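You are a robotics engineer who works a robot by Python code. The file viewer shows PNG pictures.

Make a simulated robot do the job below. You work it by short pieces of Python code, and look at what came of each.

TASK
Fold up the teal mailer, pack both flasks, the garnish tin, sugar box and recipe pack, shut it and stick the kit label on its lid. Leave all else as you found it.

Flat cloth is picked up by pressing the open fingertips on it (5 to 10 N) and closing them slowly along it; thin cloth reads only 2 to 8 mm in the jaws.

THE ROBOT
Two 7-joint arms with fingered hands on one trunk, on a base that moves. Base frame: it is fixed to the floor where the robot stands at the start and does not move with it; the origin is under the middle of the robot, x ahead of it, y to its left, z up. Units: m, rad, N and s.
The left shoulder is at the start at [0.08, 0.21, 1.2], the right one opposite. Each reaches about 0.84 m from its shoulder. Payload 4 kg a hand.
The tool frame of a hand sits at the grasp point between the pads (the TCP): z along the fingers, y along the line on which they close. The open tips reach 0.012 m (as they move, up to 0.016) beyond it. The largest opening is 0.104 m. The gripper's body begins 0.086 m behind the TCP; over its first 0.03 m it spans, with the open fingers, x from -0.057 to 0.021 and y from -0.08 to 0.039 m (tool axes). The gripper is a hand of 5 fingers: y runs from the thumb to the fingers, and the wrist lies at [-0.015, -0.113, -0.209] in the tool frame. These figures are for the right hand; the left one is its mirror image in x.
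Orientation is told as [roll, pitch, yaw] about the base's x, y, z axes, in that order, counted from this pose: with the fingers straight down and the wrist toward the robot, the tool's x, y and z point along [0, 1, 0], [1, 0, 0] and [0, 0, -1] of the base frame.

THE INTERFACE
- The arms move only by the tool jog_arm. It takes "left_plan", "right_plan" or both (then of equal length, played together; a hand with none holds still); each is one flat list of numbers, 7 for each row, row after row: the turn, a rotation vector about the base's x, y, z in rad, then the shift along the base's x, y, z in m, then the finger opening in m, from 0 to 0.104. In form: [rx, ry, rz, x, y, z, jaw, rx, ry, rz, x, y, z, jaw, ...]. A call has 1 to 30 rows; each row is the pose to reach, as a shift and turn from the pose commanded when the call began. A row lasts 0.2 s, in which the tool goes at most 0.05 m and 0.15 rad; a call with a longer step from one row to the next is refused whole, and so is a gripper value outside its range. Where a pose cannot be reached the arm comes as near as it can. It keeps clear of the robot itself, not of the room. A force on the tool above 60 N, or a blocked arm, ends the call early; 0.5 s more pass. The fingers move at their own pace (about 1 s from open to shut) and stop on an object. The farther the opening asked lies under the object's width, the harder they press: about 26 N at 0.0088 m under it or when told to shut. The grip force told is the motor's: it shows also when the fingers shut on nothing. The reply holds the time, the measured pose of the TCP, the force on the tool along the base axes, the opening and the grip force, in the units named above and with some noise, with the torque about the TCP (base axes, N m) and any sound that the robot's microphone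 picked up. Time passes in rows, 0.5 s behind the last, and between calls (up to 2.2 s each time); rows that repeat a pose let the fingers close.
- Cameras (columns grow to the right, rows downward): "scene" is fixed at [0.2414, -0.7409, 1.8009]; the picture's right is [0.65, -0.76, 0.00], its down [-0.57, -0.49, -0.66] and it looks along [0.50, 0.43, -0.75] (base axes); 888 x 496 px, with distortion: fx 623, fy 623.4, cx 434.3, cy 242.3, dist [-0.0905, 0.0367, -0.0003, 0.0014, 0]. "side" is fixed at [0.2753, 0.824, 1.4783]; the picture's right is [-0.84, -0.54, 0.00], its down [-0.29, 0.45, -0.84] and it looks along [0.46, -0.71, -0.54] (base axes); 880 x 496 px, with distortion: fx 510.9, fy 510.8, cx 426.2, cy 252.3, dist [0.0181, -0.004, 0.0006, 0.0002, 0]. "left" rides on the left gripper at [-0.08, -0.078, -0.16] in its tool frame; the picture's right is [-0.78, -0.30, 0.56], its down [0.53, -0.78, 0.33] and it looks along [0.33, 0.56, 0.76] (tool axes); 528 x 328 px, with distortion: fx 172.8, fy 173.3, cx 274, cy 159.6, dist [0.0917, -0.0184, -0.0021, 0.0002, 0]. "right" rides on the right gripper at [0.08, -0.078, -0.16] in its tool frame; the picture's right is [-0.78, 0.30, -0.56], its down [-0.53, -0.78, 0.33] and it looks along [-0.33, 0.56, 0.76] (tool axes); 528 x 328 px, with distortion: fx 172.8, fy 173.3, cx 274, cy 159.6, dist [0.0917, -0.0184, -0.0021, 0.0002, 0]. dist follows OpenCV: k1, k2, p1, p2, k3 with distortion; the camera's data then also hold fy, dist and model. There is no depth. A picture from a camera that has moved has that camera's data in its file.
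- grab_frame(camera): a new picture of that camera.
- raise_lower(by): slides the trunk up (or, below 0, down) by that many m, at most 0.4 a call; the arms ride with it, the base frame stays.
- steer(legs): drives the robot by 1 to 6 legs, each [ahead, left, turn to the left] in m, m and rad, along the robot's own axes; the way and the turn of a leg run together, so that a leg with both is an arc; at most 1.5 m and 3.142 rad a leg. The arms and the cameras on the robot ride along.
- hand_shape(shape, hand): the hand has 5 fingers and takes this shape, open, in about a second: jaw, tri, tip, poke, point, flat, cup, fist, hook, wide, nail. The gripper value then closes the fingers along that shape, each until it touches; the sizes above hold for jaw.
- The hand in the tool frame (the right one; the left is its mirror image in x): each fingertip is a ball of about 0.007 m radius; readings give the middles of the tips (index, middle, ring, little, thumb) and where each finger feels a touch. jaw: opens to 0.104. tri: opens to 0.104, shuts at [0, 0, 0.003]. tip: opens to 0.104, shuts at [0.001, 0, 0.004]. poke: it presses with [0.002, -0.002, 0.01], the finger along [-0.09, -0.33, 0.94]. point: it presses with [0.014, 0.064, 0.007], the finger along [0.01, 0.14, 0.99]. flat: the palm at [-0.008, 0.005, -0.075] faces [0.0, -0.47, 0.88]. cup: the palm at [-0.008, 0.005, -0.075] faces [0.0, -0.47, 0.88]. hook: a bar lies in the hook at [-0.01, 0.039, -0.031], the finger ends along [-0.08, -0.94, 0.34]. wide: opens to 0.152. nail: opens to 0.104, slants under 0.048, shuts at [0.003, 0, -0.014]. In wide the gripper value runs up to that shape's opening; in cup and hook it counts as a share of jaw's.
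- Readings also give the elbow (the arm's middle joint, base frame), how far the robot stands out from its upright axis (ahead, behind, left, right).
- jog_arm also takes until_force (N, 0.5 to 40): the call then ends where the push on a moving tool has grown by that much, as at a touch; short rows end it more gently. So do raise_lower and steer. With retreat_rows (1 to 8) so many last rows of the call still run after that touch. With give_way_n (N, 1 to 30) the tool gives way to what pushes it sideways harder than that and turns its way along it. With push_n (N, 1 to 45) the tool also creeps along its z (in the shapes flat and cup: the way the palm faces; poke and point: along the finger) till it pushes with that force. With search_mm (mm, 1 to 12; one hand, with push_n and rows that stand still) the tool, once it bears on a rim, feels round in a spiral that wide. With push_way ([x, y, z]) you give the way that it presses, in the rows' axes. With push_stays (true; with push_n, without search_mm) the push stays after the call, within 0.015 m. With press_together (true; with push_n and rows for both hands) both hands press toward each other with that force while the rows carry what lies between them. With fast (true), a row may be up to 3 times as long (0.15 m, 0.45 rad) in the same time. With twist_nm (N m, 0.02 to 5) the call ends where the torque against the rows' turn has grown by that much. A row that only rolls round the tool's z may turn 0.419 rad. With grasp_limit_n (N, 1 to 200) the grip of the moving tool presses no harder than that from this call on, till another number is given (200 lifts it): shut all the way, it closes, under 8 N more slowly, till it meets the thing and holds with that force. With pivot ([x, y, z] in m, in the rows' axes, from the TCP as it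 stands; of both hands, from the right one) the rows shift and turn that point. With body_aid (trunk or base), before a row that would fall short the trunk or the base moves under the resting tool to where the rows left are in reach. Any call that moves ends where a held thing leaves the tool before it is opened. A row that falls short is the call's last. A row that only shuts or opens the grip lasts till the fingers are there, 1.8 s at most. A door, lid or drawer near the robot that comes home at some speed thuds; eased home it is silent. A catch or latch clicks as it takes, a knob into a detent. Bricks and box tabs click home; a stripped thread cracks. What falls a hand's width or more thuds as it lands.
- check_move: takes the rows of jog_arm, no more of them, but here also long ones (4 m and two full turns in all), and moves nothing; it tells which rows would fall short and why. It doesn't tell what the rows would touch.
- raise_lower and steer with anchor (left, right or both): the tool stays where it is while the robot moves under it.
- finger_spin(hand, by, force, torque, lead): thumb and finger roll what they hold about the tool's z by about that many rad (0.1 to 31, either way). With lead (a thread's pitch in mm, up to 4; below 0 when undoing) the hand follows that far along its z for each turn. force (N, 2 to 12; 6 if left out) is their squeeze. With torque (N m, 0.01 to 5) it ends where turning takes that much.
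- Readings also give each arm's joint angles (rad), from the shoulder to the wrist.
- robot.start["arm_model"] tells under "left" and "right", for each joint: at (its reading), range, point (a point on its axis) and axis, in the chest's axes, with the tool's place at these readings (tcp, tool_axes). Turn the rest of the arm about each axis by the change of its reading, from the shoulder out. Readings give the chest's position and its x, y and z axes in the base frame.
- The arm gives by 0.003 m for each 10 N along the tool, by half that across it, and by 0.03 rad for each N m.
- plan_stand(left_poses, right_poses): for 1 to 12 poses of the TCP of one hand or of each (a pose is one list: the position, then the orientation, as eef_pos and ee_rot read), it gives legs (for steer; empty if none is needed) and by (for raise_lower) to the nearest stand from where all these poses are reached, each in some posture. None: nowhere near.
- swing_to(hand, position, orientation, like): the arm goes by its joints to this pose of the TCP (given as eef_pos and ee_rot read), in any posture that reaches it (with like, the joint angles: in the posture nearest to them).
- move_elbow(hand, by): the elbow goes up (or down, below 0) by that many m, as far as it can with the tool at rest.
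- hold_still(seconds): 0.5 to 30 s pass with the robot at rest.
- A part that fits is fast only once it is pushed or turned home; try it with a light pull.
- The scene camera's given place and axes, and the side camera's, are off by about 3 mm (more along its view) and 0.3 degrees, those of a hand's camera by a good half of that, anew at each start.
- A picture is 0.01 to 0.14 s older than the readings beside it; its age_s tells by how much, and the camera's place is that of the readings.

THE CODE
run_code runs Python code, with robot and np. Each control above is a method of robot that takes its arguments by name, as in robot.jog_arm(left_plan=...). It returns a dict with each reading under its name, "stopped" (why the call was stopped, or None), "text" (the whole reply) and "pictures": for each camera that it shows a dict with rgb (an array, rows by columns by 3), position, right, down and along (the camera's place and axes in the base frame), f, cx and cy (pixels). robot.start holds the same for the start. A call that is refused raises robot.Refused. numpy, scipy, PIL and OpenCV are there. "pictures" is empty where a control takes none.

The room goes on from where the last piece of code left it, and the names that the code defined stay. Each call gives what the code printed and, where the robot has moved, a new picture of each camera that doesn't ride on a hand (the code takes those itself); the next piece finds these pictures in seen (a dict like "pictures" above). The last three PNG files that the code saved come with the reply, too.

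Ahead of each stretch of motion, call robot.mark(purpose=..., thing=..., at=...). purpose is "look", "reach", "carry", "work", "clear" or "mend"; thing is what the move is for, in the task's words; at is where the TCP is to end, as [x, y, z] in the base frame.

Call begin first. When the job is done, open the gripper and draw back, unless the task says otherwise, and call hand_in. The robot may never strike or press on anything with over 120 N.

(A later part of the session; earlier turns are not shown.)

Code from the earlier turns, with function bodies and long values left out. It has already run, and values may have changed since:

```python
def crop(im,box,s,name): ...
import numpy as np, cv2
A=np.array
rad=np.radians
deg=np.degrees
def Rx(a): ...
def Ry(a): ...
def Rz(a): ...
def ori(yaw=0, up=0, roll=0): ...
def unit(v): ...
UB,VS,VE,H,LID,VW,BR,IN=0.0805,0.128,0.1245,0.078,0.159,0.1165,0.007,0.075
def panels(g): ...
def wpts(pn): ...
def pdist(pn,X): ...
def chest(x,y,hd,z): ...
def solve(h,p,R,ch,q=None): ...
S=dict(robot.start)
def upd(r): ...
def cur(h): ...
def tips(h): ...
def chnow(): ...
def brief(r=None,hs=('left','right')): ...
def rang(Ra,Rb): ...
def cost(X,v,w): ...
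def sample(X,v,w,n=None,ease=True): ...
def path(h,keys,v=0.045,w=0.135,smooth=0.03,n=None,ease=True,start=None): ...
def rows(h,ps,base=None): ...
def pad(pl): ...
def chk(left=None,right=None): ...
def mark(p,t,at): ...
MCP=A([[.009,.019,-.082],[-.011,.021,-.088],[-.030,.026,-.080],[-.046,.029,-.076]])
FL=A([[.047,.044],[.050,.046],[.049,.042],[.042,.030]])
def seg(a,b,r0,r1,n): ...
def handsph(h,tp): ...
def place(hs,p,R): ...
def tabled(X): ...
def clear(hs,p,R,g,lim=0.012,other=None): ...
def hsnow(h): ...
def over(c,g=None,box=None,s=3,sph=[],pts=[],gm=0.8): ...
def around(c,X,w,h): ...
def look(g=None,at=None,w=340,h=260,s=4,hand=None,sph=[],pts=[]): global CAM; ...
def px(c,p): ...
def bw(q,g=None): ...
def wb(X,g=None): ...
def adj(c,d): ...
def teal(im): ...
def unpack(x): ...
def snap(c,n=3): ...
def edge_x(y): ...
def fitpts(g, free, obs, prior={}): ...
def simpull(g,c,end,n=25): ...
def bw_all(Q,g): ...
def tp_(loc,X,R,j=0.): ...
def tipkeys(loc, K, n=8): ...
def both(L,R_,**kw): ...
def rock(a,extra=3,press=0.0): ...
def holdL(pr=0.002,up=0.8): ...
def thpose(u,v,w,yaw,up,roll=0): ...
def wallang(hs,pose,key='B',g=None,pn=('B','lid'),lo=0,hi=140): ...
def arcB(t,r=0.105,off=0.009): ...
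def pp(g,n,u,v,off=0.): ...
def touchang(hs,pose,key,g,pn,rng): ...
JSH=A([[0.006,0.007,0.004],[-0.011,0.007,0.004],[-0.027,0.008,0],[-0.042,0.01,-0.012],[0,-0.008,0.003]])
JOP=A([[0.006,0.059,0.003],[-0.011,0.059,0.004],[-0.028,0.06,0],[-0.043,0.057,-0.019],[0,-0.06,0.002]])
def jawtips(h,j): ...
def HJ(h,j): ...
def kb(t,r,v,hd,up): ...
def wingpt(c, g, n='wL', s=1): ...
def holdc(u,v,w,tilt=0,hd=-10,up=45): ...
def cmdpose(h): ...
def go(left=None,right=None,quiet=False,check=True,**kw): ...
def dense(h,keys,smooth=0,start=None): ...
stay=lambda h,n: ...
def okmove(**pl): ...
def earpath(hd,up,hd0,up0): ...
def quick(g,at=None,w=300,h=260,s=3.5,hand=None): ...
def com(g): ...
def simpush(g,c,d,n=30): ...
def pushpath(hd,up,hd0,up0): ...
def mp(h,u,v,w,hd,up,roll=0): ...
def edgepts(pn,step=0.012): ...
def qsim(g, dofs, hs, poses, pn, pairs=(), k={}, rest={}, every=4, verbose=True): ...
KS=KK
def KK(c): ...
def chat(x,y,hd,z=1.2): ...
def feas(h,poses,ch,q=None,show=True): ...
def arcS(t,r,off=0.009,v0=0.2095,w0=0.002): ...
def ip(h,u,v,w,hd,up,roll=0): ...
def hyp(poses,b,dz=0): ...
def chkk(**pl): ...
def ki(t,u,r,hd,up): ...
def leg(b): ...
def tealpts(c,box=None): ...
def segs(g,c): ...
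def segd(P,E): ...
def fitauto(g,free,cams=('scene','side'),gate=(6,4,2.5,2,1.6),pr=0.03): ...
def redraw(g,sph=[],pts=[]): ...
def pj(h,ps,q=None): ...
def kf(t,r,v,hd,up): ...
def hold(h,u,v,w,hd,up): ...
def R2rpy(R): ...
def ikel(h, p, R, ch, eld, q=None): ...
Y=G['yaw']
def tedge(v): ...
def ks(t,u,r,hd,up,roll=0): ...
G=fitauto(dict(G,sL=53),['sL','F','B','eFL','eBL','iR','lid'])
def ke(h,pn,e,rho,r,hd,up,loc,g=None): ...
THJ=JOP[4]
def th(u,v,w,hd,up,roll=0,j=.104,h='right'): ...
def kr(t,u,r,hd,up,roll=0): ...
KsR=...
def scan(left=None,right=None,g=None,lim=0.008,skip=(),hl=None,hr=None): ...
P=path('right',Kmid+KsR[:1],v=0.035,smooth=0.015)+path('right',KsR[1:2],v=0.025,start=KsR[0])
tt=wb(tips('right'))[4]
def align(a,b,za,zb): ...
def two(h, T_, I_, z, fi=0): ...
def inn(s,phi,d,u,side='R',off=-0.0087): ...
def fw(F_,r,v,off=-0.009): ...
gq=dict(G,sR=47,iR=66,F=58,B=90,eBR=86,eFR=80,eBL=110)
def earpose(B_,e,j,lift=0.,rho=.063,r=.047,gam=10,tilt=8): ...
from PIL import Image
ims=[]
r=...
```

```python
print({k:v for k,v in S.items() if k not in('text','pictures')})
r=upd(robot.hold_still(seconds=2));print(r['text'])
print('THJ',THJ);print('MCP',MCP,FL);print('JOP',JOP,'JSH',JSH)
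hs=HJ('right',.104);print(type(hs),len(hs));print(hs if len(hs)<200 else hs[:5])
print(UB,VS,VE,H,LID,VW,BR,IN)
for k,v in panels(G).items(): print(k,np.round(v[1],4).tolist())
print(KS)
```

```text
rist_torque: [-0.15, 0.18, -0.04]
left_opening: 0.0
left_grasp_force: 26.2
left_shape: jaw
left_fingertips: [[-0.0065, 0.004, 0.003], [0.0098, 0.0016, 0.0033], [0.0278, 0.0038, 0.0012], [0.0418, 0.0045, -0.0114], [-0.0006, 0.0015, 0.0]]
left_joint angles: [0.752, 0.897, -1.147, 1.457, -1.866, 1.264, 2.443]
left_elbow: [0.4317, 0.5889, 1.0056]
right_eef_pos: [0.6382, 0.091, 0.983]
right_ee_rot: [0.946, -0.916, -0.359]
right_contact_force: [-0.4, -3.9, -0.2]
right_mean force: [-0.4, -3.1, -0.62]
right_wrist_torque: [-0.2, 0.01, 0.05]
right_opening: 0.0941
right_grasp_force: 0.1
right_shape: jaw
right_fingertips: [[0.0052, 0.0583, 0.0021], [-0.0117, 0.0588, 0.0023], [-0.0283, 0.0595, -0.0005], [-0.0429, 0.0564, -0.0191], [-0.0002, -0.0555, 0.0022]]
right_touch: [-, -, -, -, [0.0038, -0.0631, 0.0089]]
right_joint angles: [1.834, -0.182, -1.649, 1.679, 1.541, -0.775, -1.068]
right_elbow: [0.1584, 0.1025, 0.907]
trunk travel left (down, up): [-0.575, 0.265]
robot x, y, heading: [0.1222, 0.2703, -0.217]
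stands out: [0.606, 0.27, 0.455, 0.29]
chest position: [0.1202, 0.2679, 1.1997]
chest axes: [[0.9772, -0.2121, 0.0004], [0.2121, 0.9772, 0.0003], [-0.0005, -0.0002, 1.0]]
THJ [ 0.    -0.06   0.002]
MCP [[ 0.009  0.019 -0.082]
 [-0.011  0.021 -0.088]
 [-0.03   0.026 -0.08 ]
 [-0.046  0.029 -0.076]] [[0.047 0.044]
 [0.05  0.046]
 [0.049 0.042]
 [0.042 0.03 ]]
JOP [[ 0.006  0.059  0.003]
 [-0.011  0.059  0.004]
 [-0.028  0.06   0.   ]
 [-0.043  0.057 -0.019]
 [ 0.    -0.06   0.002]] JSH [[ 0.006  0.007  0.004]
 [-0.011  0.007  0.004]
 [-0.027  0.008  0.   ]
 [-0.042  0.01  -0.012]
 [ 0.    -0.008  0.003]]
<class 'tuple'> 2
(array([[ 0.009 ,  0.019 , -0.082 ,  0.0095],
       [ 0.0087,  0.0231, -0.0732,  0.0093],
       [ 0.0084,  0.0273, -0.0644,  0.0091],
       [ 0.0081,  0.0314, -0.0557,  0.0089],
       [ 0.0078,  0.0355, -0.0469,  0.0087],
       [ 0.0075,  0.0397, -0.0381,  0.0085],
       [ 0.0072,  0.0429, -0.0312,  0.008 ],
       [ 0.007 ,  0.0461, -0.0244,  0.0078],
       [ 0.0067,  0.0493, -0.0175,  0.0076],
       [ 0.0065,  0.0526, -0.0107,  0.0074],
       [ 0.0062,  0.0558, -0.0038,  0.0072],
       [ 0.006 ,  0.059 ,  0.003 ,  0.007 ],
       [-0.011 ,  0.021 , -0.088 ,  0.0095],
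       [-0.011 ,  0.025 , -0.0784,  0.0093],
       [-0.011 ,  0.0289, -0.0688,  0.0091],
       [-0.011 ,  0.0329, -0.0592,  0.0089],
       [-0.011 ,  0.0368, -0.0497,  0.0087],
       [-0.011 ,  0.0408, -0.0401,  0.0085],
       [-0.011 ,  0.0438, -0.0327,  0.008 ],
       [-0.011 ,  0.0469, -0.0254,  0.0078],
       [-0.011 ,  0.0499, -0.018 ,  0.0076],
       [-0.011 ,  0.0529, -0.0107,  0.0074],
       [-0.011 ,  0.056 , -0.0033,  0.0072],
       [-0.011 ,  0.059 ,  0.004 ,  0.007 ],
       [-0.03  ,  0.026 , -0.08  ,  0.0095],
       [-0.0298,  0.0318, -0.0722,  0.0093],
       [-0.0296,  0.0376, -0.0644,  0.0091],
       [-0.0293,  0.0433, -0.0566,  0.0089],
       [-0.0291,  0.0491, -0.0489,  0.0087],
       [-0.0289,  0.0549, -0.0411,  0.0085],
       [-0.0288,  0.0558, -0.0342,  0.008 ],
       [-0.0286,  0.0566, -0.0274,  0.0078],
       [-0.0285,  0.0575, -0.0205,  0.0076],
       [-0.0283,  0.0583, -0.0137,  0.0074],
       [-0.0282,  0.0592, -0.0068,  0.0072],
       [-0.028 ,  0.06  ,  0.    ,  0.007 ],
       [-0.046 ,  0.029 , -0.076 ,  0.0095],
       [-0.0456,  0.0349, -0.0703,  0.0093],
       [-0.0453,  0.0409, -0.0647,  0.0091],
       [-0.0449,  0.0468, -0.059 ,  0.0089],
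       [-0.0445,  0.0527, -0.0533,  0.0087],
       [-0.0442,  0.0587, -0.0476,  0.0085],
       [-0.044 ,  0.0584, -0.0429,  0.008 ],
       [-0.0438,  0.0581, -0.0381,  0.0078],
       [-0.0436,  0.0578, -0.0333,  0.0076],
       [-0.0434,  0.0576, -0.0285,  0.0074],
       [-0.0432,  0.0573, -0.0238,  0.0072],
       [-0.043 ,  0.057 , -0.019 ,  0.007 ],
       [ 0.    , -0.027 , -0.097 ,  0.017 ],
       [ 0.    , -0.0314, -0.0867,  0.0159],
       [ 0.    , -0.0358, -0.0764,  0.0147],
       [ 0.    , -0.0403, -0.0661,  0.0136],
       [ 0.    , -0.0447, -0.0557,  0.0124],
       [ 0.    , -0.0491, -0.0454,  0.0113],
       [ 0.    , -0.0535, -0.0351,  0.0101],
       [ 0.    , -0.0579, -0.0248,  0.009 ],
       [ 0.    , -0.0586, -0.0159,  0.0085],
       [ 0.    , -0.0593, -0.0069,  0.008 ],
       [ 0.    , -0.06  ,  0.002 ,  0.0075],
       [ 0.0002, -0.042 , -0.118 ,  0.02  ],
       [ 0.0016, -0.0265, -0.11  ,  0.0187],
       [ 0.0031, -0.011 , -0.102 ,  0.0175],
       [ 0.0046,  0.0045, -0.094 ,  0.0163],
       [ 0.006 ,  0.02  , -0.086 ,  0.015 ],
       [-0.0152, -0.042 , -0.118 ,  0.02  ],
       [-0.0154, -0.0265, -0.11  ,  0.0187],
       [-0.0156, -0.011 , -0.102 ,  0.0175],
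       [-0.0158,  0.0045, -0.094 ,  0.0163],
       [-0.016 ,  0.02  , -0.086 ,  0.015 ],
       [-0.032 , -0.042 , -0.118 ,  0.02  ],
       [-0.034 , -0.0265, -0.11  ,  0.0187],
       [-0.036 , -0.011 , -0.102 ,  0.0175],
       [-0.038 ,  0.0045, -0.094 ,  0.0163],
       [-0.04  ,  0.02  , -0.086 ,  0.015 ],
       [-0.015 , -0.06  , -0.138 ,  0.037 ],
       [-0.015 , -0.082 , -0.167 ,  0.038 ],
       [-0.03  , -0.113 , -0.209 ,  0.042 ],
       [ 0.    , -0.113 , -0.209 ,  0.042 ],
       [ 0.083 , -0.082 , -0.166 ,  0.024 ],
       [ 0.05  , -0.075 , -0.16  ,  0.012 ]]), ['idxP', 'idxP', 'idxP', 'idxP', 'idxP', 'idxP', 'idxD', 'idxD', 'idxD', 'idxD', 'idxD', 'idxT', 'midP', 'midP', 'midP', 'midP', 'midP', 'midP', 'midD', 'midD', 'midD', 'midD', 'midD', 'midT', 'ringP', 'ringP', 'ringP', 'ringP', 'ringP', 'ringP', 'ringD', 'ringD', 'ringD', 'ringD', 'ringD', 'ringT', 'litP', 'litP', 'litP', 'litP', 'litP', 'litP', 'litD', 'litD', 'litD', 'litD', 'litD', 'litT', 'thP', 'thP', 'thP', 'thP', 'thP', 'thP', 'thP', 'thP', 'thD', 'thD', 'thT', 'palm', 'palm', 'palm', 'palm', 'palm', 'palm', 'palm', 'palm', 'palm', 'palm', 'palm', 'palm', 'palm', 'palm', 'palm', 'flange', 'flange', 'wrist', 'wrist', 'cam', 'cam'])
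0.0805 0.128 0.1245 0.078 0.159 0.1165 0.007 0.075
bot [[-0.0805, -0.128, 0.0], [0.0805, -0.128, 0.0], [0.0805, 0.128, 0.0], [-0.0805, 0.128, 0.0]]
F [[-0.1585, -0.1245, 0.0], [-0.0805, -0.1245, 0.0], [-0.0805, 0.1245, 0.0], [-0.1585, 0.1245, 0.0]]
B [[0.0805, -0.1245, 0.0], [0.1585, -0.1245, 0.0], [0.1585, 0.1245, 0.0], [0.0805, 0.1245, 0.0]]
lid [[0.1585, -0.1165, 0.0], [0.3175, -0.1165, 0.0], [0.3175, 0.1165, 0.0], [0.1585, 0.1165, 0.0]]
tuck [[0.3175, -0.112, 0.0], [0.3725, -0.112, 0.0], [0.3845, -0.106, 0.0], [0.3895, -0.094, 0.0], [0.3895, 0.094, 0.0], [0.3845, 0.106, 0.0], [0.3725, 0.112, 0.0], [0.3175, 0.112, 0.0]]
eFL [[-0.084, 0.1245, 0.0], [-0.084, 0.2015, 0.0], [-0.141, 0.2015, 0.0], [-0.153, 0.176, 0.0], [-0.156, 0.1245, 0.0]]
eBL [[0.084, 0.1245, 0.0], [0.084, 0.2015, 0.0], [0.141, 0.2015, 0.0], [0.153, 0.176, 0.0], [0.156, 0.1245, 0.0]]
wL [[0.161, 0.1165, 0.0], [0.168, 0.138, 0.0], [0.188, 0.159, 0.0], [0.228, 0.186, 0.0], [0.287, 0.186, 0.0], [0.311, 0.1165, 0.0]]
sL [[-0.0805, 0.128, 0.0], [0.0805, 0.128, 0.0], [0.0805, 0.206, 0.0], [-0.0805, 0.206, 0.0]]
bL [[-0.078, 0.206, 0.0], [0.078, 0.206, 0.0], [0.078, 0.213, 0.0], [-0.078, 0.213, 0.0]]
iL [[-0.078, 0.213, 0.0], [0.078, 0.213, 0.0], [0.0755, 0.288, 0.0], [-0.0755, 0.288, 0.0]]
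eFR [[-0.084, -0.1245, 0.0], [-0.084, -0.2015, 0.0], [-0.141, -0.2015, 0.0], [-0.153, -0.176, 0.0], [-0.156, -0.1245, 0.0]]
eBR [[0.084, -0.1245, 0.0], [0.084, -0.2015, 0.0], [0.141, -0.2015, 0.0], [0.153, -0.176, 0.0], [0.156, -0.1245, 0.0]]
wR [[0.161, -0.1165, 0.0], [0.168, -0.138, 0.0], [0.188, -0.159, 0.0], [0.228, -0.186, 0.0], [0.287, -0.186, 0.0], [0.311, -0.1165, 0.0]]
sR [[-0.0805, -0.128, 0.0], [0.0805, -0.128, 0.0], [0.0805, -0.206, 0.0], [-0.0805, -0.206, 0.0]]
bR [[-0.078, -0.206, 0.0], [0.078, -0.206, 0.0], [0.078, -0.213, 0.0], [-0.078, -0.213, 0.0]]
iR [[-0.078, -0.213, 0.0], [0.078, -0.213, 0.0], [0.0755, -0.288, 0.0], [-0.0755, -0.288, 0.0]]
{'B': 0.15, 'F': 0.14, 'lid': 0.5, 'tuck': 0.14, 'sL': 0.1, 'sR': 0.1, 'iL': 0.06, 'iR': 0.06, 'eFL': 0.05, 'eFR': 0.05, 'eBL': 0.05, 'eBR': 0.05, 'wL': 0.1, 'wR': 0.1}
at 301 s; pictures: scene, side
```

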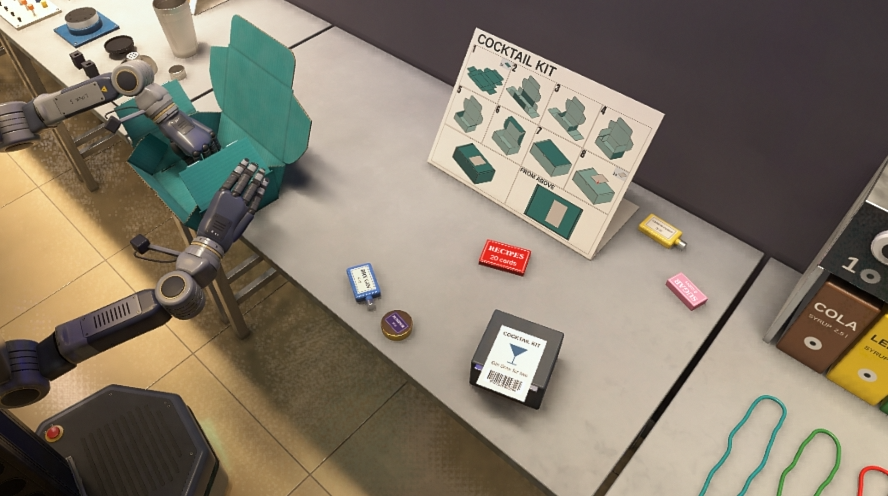

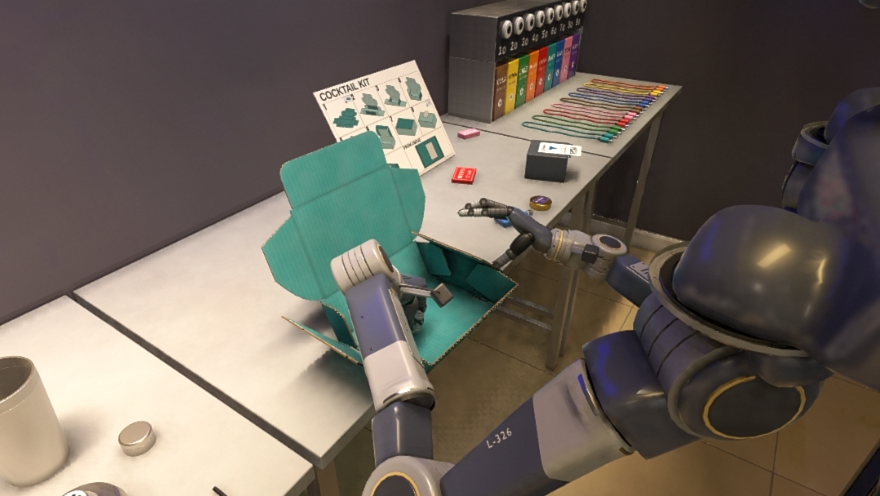

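```python
gr=dict(G,sR=47,iR=60,F=56,eFR=72,eBR=67,B=63)
def boxp(k,h='right'):
    p,R,j=k;t=jawtips(h,j);return np.round([wb(p+R@x) for x in t],3).tolist()
def hu(k):
    R=Rz(-Y)@k[1];y=R[:,1];z=R[:,2];x=R[:,0]
    return dict(hd=round(deg(np.arctan2(y[1],y[0]))),up=round(deg(np.arcsin(y[2]))),xw=round(deg(np.arcsin(x[2]))),j=round(k[2],3))
def twr(T_,I_,roll=-6,h='right',fi=0):
    # thumb and finger tip given; 'roll' = slope of the finger row (negative: index lowest)
    best=None
    d=unit(A(I_)-A(T_));z0=A([0,0,-1.]);z0=unit(z0-d*(z0@d));s_=np.cross(d,z0)
    for a in np.arange(-60,60.1,.5):
        k=two(h,T_,I_,z0*np.cos(rad(a))+s_*np.sin(rad(a)),fi);e=abs(deg(np.arcsin(k[1][2,0]))*(1 if h=='right' else -1)-roll)
        if best is None or e<best[0]:best=(e,k)
    return best[1]
print('now',boxp(cmdpose('right')[:2]+(.104,)),hu(cmdpose('right')[:2]+(.104,)))
I0=inn(47,60,.035,-.035,off=-.021);print(I0)
Rpre=twr([-.135,I0[1]+.005,.058],I0);print(boxp(Rpre),hu(Rpre))
seqs=[(47,60,56,None),(62,68,56,None),(70,76,56,-.112),(70,86,75,-.112),(70,98,89,-.112),(70,110,89,-.112)]
for s,ph,F_,vt in seqs:
    I_=inn(s,ph,.035,-.035);T_=A([-.133,I_[1]+.005,.056]) if vt is None else fw(F_,.06,vt)
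    k=twr(T_,I_);g=dict(gr,sR=s,iR=ph,F=F_,B=91,eBR=90,eFR=72+(F_-56)*.55)
    print(s,ph,F_,np.round(I_,3),np.round(T_,3),hu(k),clear(HJ('right',k[2]),k[0],k[1],g,.006))
print(chkk(right=[kr(t,-.04,.055,33,66,30) for t in (75,60,45)]+[Rpre]))
for B_,e in ((63,78),(77,86),(91.5,97)):
    for gam in (15,22):
        k=earpose(B_,e,.036 if B_<70 else 0,gam=gam);print(B_,e,gam,hu(k),np.round(wb(k[0]),3),clear(HJ('left',k[2]),k[0],k[1],dict(gr,B=B_,eBL=e),.012))
```

```text
now [[0.028, -0.152, 0.15], [0.037, -0.164, 0.141], [0.043, -0.179, 0.135], [0.036, -0.202, 0.132], [-0.04, -0.138, 0.053]] {'hd': -15, 'up': 52, 'xw': 30, 'j': 0.104}
[-0.035  -0.1926  0.1035]
[[-0.035, -0.193, 0.103], [-0.037, -0.209, 0.104], [-0.041, -0.226, 0.11], [-0.053, -0.237, 0.127], [-0.135, -0.188, 0.058]] {'hd': -6, 'up': 25, 'xw': -6, 'j': 0.095}
47 60 56 [-0.035 -0.181  0.1  ] [-0.133 -0.176  0.056] {'hd': -6, 'up': 25, 'xw': -6, 'j': 0.092} iR-idxP:-2
62 68 56 [-0.035 -0.148  0.108] [-0.133 -0.143  0.056] {'hd': -6, 'up': 29, 'xw': -6, 'j': 0.096} iR-idxT:0
70 76 56 [-0.035 -0.128  0.107] [-0.122 -0.112  0.045] {'hd': -15, 'up': 36, 'xw': -6, 'j': 0.093} F-thT:-0 iR-idxT:0
70 86 75 [-0.035 -0.124  0.102] [-0.105 -0.112  0.056] {'hd': -14, 'up': 35, 'xw': -6, 'j': 0.069} F-thT:-0 iR-idxT:0
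70 98 89 [-0.035 -0.119  0.095] [-0.091 -0.112  0.06 ] {'hd': -13, 'up': 34, 'xw': -6, 'j': 0.051} F-thT:-0 iR-idxT:0
70 110 89 [-0.035 -0.116  0.088] [-0.091 -0.112  0.06 ] {'hd': -10, 'up': 28, 'xw': -6, 'j': 0.047} F-thT:-0 iR-idxT:0
right hand would fall short: row 1, 2, 3 (row 1: joint 1 at its end (1 is at the shoulder); short by 0.003 m and 0.0 rad; another posture of the arm reaches the last pose; with body_aid the robot looks for a place from which the rows are in reach)
63 78 15 {'hd': -102, 'up': -2, 'xw': -11, 'j': 0.036} [0.047 0.137 0.073] sL-thT:6 bL-thT:6 iL-thT:8
63 78 22 {'hd': -101, 'up': -3, 'xw': -4, 'j': 0.036} [0.047 0.137 0.073] sL-thT:6 bL-thT:6 iL-thT:7
77 86 15 {'hd': -94, 'up': -7, 'xw': 2, 'j': 0} [0.03  0.129 0.063] eBL-idxT:-2
77 86 22 {'hd': -93, 'up': -7, 'xw': 9, 'j': 0} [0.029 0.129 0.063] eBL-midT:-2
91.5 97 15 {'hd': -81, 'up': -7, 'xw': 16, 'j': 0} [0.016 0.116 0.048] eBL-midT:-2
91.5 97 22 {'hd': -80, 'up': -7, 'xw': 23, 'j': 0} [0.016 0.116 0.048] eBL-midT:-2
at 303 s; pictures: scene, side
```

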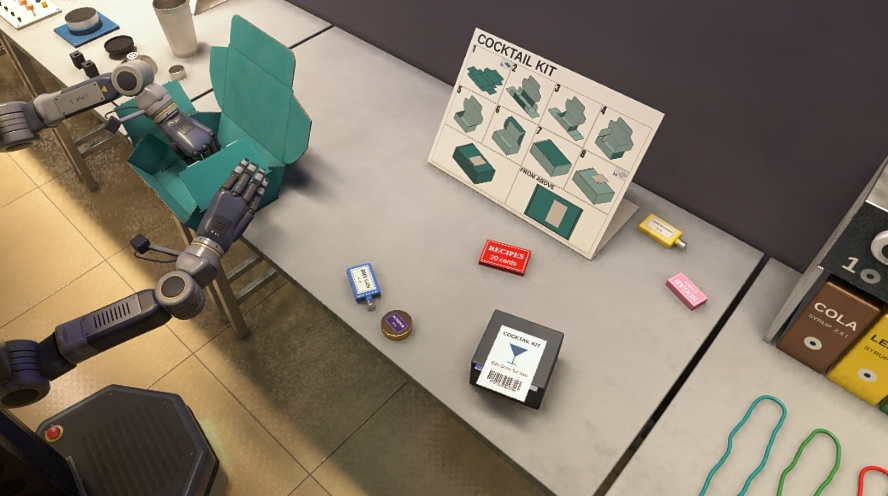

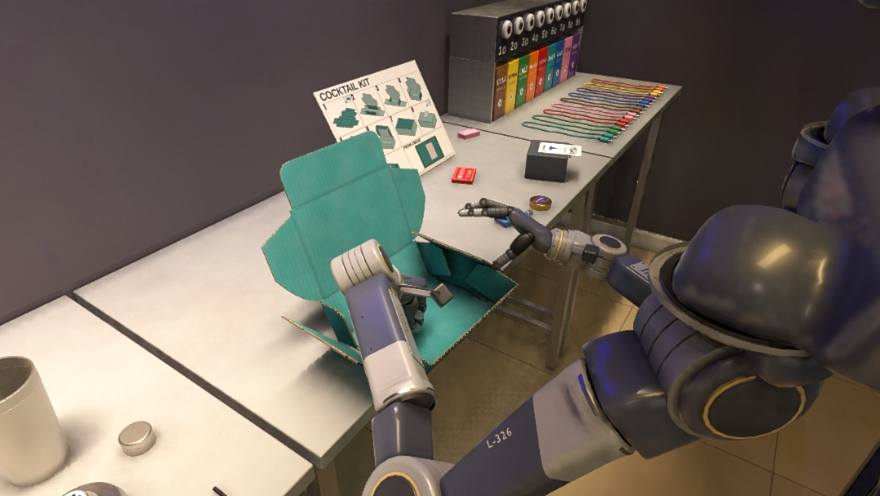

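```python
for h in ('left','right'):
    print(h,[np.round(j['range'],2).tolist() for j in robot.start['arm_model'][h]['joints']] if 'joints' in robot.start['arm_model'][h] else robot.start['arm_model'][h])
def ow(s,r,u,off=-.009,side='R'):
    sg=1 if side=='L' else -1
    return wb(pp(dict(G,**{'s'+side:s}),'s'+side,u,sg*(VS+r),off))
P2k=[]
for s,ph,rt,d in ((70,112,.04,.035),(88,112,.04,.035),(90,135,.035,.038),(90,160,.03,.042),(90,178,.03,.045)):
    I_=inn(s,ph,d,-.02);T_=ow(s,rt,-.016);k=twr(T_,I_,-3);P2k.append(k)
    print(s,ph,np.round(T_,3),np.round(I_,3),hu(k),clear(HJ('right',k[2]),k[0],k[1],dict(gr,sR=s,iR=ph,F=88,B=90,eFR=90,eBR=90),.006))
P1k=[]
for s,ph,F_,vt in seqs:
    I_=inn(s,ph,.035,-.035);T_=A([-.133,I_[1]+.005,.056]) if vt is None else fw(F_,.06,vt);P1k.append(twr(T_,I_))
print(chkk(right=[Rpre]+P1k+P2k))
```

```text
left {'at': [-0.35849, 1.31964, -0.04695, 1.26903, -0.19844, -1.9724, 0.24819], 'range': [[-1.8675, 1.8675], [-1.15192, 2.16421], [-2.56563, 2.56563], [0.03491, 2.56563], [-2.86234, 2.86234], [-2.00713, 2.00713], [-3.00197, 3.00197]], 'point': [[0.0766, 0.2115, 0.0701], [0.0768, 0.2114, 0.0001], [0.1585, 0.1808, -0.0221], [0.3448, 0.112, -0.093], [0.3742, 0.0961, -0.0008], [0.4708, 0.0502, 0.1729], [0.5132, 0.0501, 0.1171]], 'axis': [[-0.0027, 0.0012, 1.0], [-0.3508, -0.9364, 0.0002], [-0.9077, 0.3401, 0.2458], [-0.3612, -0.9314, -0.0453], [-0.4736, 0.2251, -0.8515], [-0.1957, -0.9695, -0.1474], [-0.6053, 0.0012, 0.796]], 'slides': [False, False, False, False, False, False, False], 'tcp': [0.5852, 0.0349, -0.0358], 'tool_axes': [[0.0001, 1.0, -0.0014], [1.0, -0.0001, 0.0043], [0.0043, -0.0014, -1.0]]}
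right {'at': [1.0465, 0.83706, -0.56077, 2.09963, 0.8018, -2.01411, 0.14399], 'range': [[-1.8675, 1.8675], [-1.15192, 2.16421], [-2.56563, 2.56563], [0.03491, 2.56563], [-2.86234, 2.86234], [-2.00713, 2.00713], [-3.00197, 3.00197]], 'point': [[0.0766, -0.2085, 0.0706], [0.0768, -0.2086, 0.0006], [0.1104, -0.2665, -0.0596], [0.174, -0.3972, -0.2124], [0.2035, -0.3712, -0.1226], [0.2958, -0.3444, 0.0573], [0.3382, -0.3445, 0.0016]], 'axis': [[0.0027, -0.0012, -1.0], [-0.8657, -0.5005, -0.0017], [0.3736, -0.6437, -0.6679], [-0.5559, -0.7317, 0.3944], [0.4526, 0.1315, 0.8819], [0.1144, -0.9895, 0.0888], [0.6047, -0.0015, -0.7965]], 'slides': [False, False, False, False, False, False, False], 'tcp': [0.4101, -0.3298, -0.1515], 'tool_axes': [[-0.0001, 1.0, -0.002], [1.0, 0.0001, 0.0036], [0.0036, -0.002, -1.0]]}
70 112 [-0.016 -0.15   0.035] [-0.02  -0.115  0.086] {'hd': 87, 'up': 58, 'xw': -3, 'j': 0.047} sR-thT:-0 iR-idxT:0
88 112 [-0.016 -0.138  0.04 ] [-0.02  -0.089  0.078] {'hd': 88, 'up': 40, 'xw': -3, 'j': 0.047} eFR-thT:5 sR-thT:-0 iR-idxT:0
90 135 [-0.016 -0.137  0.035] [-0.02  -0.089  0.06 ] {'hd': 88, 'up': 29, 'xw': -3, 'j': 0.039} eFR-thT:3 sR-thT:-0 iR-midT:-0
90 160 [-0.016 -0.137  0.03 ] [-0.02  -0.099  0.043] {'hd': 87, 'up': 20, 'xw': -3, 'j': 0.025} eFR-thT:3 sR-thT:-0 iR-midT:-1
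90 178 [-0.016 -0.137  0.03 ] [-0.02  -0.111  0.033] {'hd': 86, 'up': 11, 'xw': -3, 'j': 0.011} eFR-thT:3 eBR-litT:1 sR-thT:-0 iR-litT:-4
every row is in reach
at 305 s; pictures: scene, side
```

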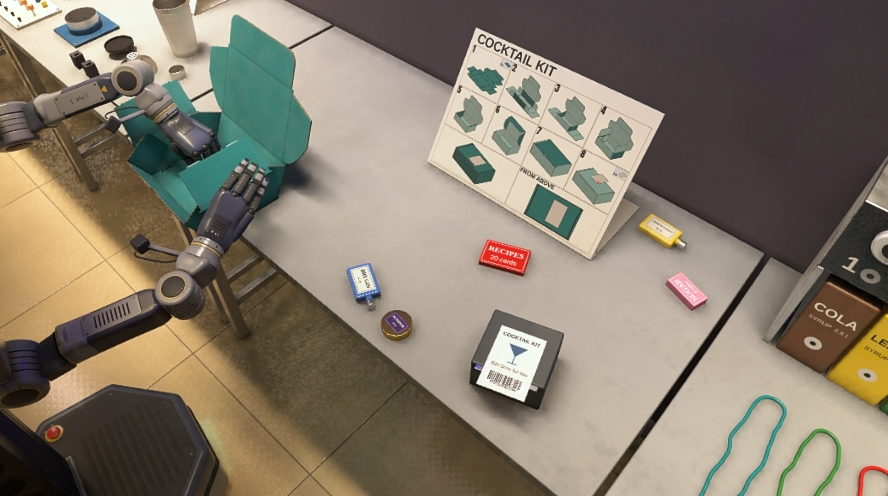

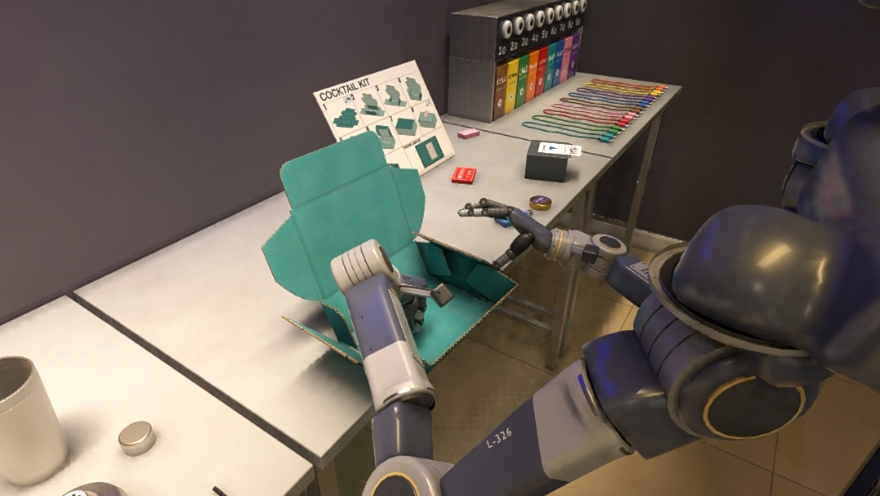

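```python
I0=inn(47,60,.035,-.035,off=-.022)
Rpre=twr([-.136,I0[1]+.012,.058],I0,2);print(hu(Rpre),boxp(Rpre))
Krel=[kr(70,-.041,.056,28,59,24),kr(45,-.045,.057,20,50,16),th(-.095,-.192,.030,10,38,8,.102),Rpre]
Rp=path('right',Krel,v=.03,w=.1,smooth=.01)
print(len(Rp),okmove(right=Rp))
for i,k in enumerate(Rp):
    t=wb(k[0]+k[1]@jawtips('right',k[2])[4]);s=np.clip(deg(np.arctan2(t[2],-t[1]-VS))+deg(np.arcsin(.0095/np.hypot(t[2],t[1]+VS))),47,90) if t[0]>-.08 else 47
    print(i,np.round(t,3),round(s),clear(HJ('right',k[2]),k[0],k[1],dict(gr,sR=s),.008))
p0,R0_=cmdpose('left');pc,Rc_=cur('left');print(p0,pc)
Lh_=earpose(63,78,.036,lift=.042,gam=20,tilt=10)
KLh=[(pc+[0,0,.035],R0_,0.),(pc+[0,0,.07]+Rz(Y)@A([.012,.015,0]),ori(Y-78,2),0.008),(Lh_[0]+Rz(Y)@A([-.015,-.045,.006]),ori(Y-92,0),.03),Lh_]
Lp=path('left',KLh,v=.04,smooth=.012);print(len(Lp),okmove(left=Lp));scan(left=Lp,g=gr,lim=.01)
print(chkk(left=[Lh_,earpose(63,78,.036,gam=20,tilt=10),earpose(77,86,0,gam=20,tilt=10),earpose(91.5,97,0,gam=20,tilt=10)]))
```

```text
{'hd': -10, 'up': 25, 'xw': 2, 'j': 0.096} [[-0.035, -0.194, 0.104], [-0.037, -0.21, 0.102], [-0.041, -0.227, 0.106], [-0.053, -0.241, 0.121], [-0.136, -0.182, 0.058]]
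12 (True, 'every row is in reach')
0 [-0.04  -0.143  0.052] 84 eFR-thT:-8 sR-thT:1
1 [-0.041 -0.155  0.049] 71 eFR-thT:1 sR-thT:1
2 [-0.043 -0.164  0.043] 60 sR-thT:1 bR-thP:4 iR-thP:6
3 [-0.044 -0.172  0.036] 49 sR-thP:-3 bR-thP:-3 iR-idxT:-3
4 [-0.056 -0.179  0.033] 47 sR-thP:-1 bR-thP:-1 iR-idxT:-6
5 [-0.073 -0.185  0.031] 47 sR-thP:5 bR-thD:6 iR-idxT:-4
6 [-0.09 -0.19  0.03] 47 iR-idxT:-1
7 [-0.102 -0.19   0.035] 47 iR-idxT:2
8 [-0.112 -0.188  0.041] 47 iR-idxT:5
9 [-0.122 -0.185  0.048] 47 
10 [-0.131 -0.183  0.055] 47 
11 [-0.136 -0.182  0.058] 47 
[0.6603 0.2712 0.8855] [0.6599 0.2718 0.8922]
7 (True, 'every row is in reach')
(0, 'left', 'bot-thT:10')
every row is in reach
at 307 s; pictures: scene, side
```

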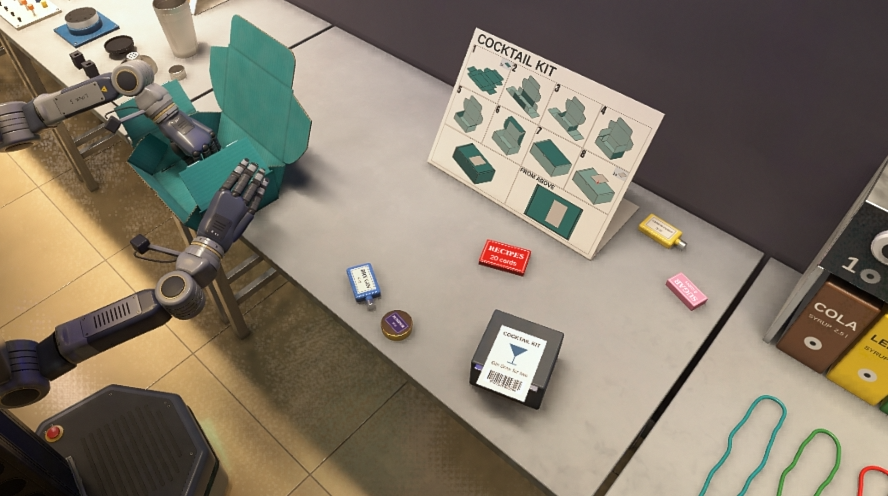

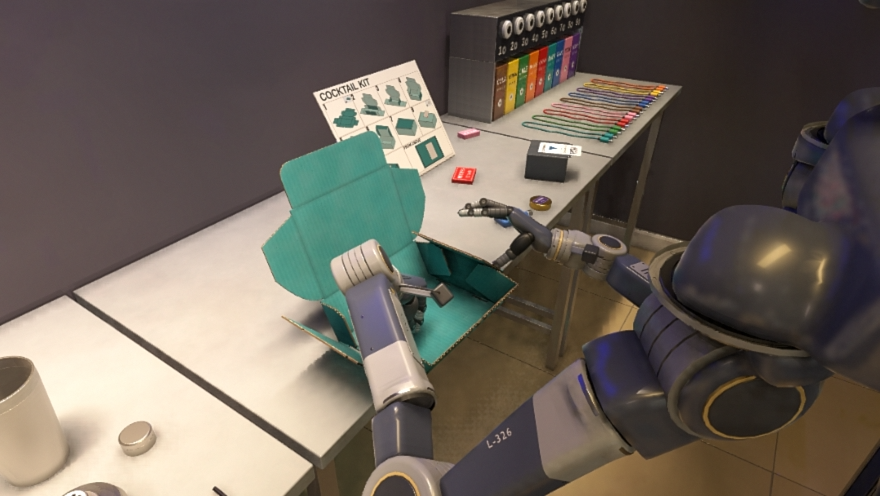

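```python
Krel=[kr(70,-.041,.056,30,61,27),kr(42,-.045,.058,28,58,26),th(-.098,-.198,.030,20,46,16,.102),Rpre]
Rp=path('right',Krel,v=.03,w=.1,smooth=.008)
ok=okmove(right=Rp);print(len(Rp),ok);worst=0
for i,k in enumerate(Rp):
    t=wb(k[0]+k[1]@jawtips('right',k[2])[4]);s=np.clip(deg(np.arctan2(t[2],-t[1]-VS))+deg(np.arcsin(.0095/np.hypot(t[2],t[1]+VS))),47,90) if t[0]>-.08 else 47
    c=clear(HJ('right',k[2]),k[0],k[1],dict(gr,sR=s,eFR=90,eBR=90),.008);print(i,np.round(t,3),round(s),c)
    worst=min([worst]+[int(x.split(':')[1]) for x in c.split()])
if ok[0] and worst>=-1:
    mark('reach','teal mailer, front wall and right inner panel',Rpre[0])
    r=go(right=Rp)
    look(gr,at=bw([0,-.02,.06]))
```

```text
12 (False, 'right hand would fall short: row 2 (row 2: joint 1 at its end (1 is at the shoulder); short by 0.021 m and 0.07 rad; another posture of the arm reache')
0 [-0.04  -0.147  0.051] 79 sR-thT:1
1 [-0.044 -0.17   0.038] 52 sR-thT:0 bR-thP:3 iR-thP:6
2 [-0.059 -0.183  0.031] 47 
3 [-0.078 -0.19   0.03 ] 47 
4 [-0.097 -0.197  0.03 ] 47 
5 [-0.104 -0.196  0.034] 47 
6 [-0.111 -0.194  0.039] 47 
7 [-0.117 -0.191  0.043] 47 
8 [-0.123 -0.189  0.047] 47 
9 [-0.128 -0.186  0.052] 47 
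10 [-0.133 -0.183  0.056] 47 
11 [-0.136 -0.182  0.058] 47
at 310 s; pictures: scene, side
```

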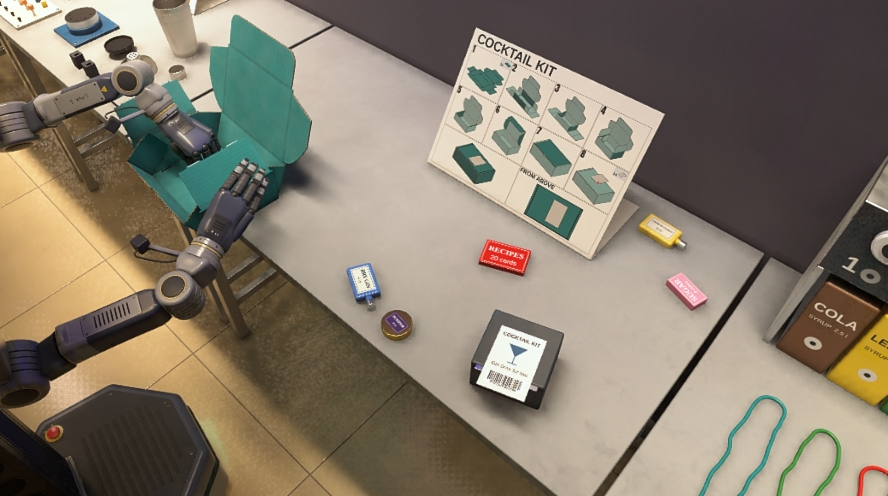

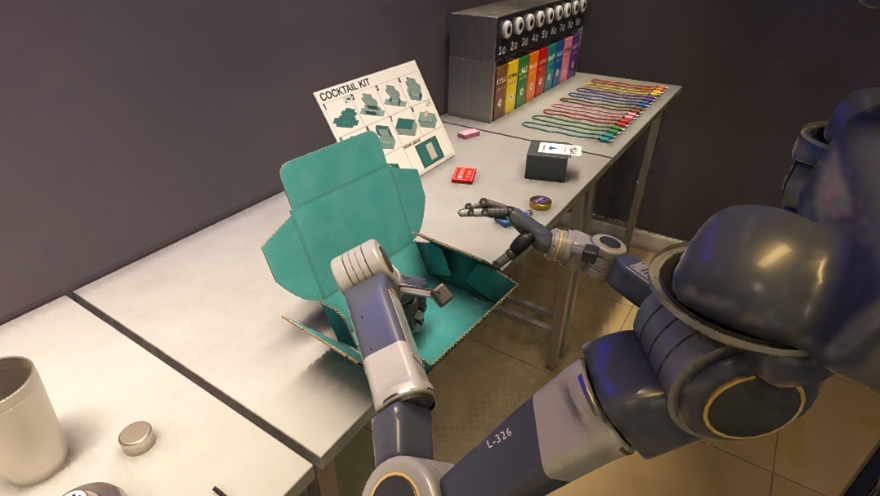

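```python
def relpath(a,b,c):
    K_=[kr(t,u,r_,*o) for t,u,r_,o in ((78,-.041,.056,[(2*x+y)/3 for x,y in zip((33,66,30),a)]),(62,-.043,.058,[(x+2*y)/3 for x,y in zip((33,66,30),a)]),(44,-.047,.06,a))]
    K_+=[th(-.07,-.193,.031,*b,.104),th(-.1,-.198,.033,*c,.102)]
    return K_+path('right',[Rpre],start=K_[-1],v=.03,w=.12,ease=False)
def relscore(Rp,pr=False):
    worst=9
    for i,k in enumerate(Rp):
        t=wb(k[0]+k[1]@jawtips('right',k[2])[4]);s=np.clip(deg(np.arctan2(t[2],-t[1]-VS))+deg(np.arcsin(.0095/np.hypot(t[2],t[1]+VS))),47,90) if t[0]>-.08 else 47
        c=clear(HJ('right',k[2]),k[0],k[1],dict(gr,sR=s,eFR=90,eBR=90),.008)
        if pr:print(i,np.round(t,3),round(s),c)
        worst=min([worst]+[int(x.split(':')[1]) for x in c.split() if 'thT' not in x])
    return worst
for a,b,c in (((28,52,22),(24,47,20),(18,42,16)),((30,50,18),(26,45,16),(20,40,14)),((26,54,24),(22,49,21),(17,43,17)),((33,52,20),(28,47,18),(22,42,15))):
    Rp=relpath(a,b,c);print(a,len(Rp),relscore(Rp),okmove(right=Rp),round(max(rang(x[1],y[1]) for x,y in zip([cmdpose('right')]+Rp,Rp)),3))
```

```text
(28, 52, 22) 10 -4 (False, 'right hand would fall short: row 1, 2, 3, 4 (row 1: joint 1 at its end (1 is at the shoulder); short by 0.004 m and 0.035 rad; another posture of the ') 0.133
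(30, 50, 18) 10 -7 (False, 'right hand would fall short: row 1, 2, 3, 4 (row 1: joint 1 at its end (1 is at the shoulder); short by 0.004 m and 0.07 rad; another posture of the a') 0.123
(26, 54, 24) 10 3 (False, 'right hand would fall short: row 2, 3 (row 2: joint 1 at its end (1 is at the shoulder); short by 0.013 m and 0.07 rad; another posture of the arm rea') 0.132
(33, 52, 20) 11 -9 (False, 'right hand would fall short: row 1, 2, 3, 4 (row 1: joint 1 at its end (1 is at the shoulder); short by 0.004 m and 0.07 rad; another posture of the a') 0.127
at 312 s; pictures: scene, side
```

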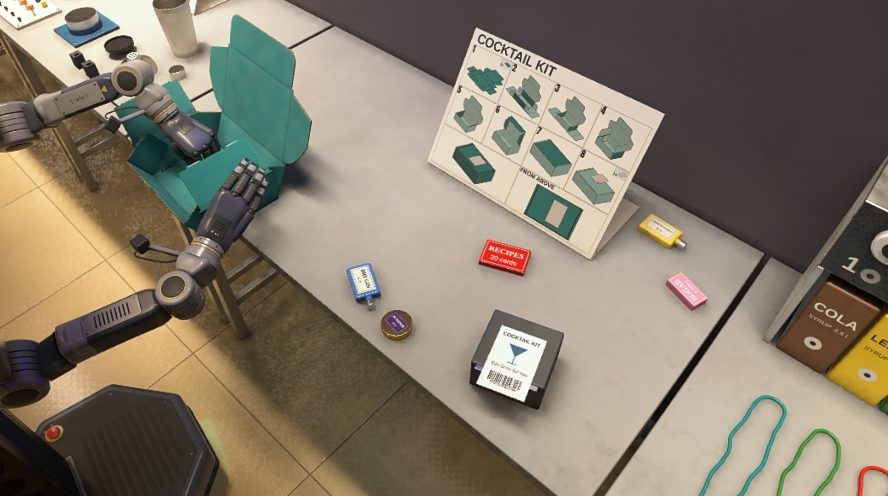

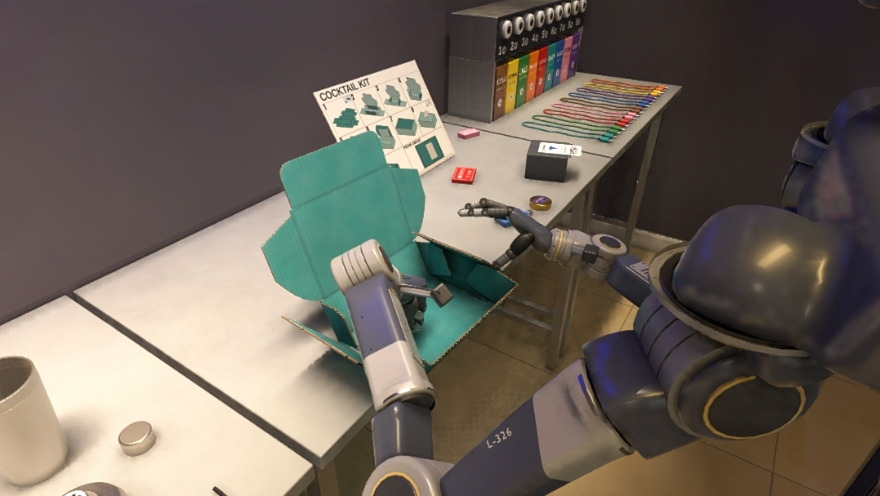

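```python
done=False
for a,b in (((45,-.047,.06,21,52,21),(-.095,-.197,.031,12,41,13)),((45,-.047,.059,20,51,19),(-.095,-.196,.031,10,39,11)),((45,-.045,.057,20,50,16),(-.095,-.192,.030,10,38,8))):
    Krel=[kr(70,-.041,.056,28,59,24+(a[5]-16)*.4),kr(*a),th(*b,.102),Rpre]
    Rp=path('right',Krel,v=.03,w=.1,smooth=.01);ok=okmove(right=Rp);print(a,len(Rp),relscore(Rp),ok)
    if ok[0]: done=True;break
if done:
    mark('reach','teal mailer, front wall and right inner panel',Rpre[0])
    r=go(right=Rp);print(S['right_joint angles'],S['right_elbow'])
    look(gr,at=bw([0,-.02,.06]))
```

```text
(45, -0.047, 0.06, 21, 52, 21) 12 1 (True, 'every row is in reach')
t 317.9 stopped: None
  left [0.6599, 0.2719, 0.8923] [0.004, -0.072, -1.353] F [-2.2, 1.4, 20.9] T [-0.16, 0.17, -0.05] op 0.0 g 25.9
  right [0.5532, 0.0581, 0.9655] [0.044, -0.431, -0.283] F [0.5, 0.0, 0.6] T [-0.03, 0.0, 0.04] op 0.0968 g 0.1
  > left_still pressing with: 22
  > right joints allow a turn about the tool's z of: [0.349, -0.698]
[1.431, -0.817, -1.435, 2.213, -0.419, -0.92, -0.442] [0.149, 0.2693, 0.9968]
Traceback (most recent call last):
  File "code110", line 9, in <module>
    look(gr,at=bw([0,-.02,.06]))
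    ~~~~^^^^^^^^^^^^^^^^^^^^^^^^
TypeError: 'int' object is not callable
at 318 s; pictures: scene, side
```

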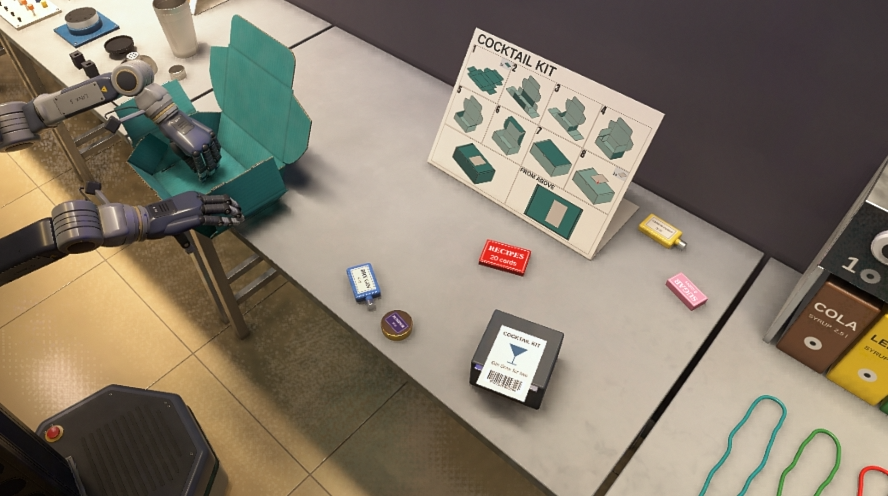

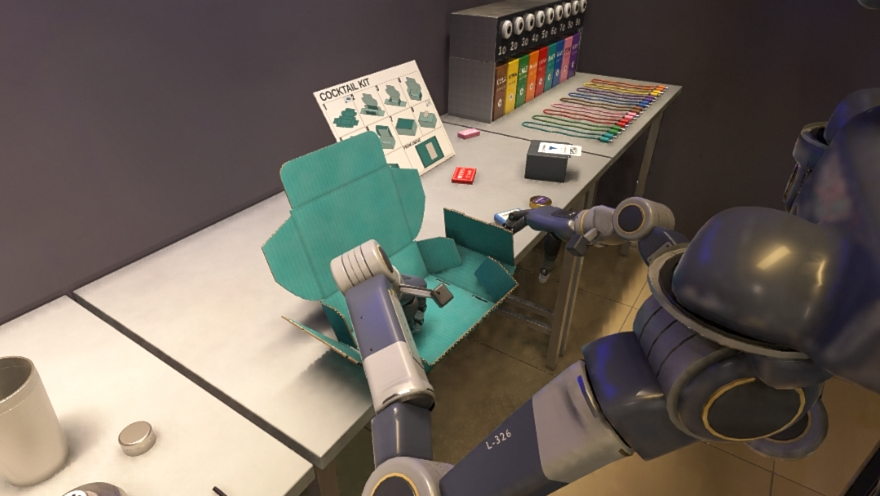

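```python
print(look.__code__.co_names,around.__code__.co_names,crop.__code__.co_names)
def gam(a,g=0.7):
    b=(255*(np.asarray(a)/255.)**g).clip(0,255).astype(np.uint8)
    return Image.fromarray(b) if isinstance(a,Image.Image) else b
look(gr,at=bw([0,-.02,.06]))
gr=fitauto(gr,['x','y','yaw','B','lid','F','sR','iR','eFR','eBR','sL','eBL','eFL'])
redraw(gr)
```

```text
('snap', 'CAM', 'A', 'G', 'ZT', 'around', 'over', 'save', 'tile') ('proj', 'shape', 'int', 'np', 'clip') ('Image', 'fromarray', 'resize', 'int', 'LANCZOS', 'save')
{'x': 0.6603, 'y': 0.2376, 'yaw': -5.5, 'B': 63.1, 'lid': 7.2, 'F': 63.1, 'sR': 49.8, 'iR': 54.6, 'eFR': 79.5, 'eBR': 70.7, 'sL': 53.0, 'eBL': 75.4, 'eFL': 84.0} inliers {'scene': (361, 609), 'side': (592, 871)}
at 318 s; pictures: c.png, a.png, b.png
```

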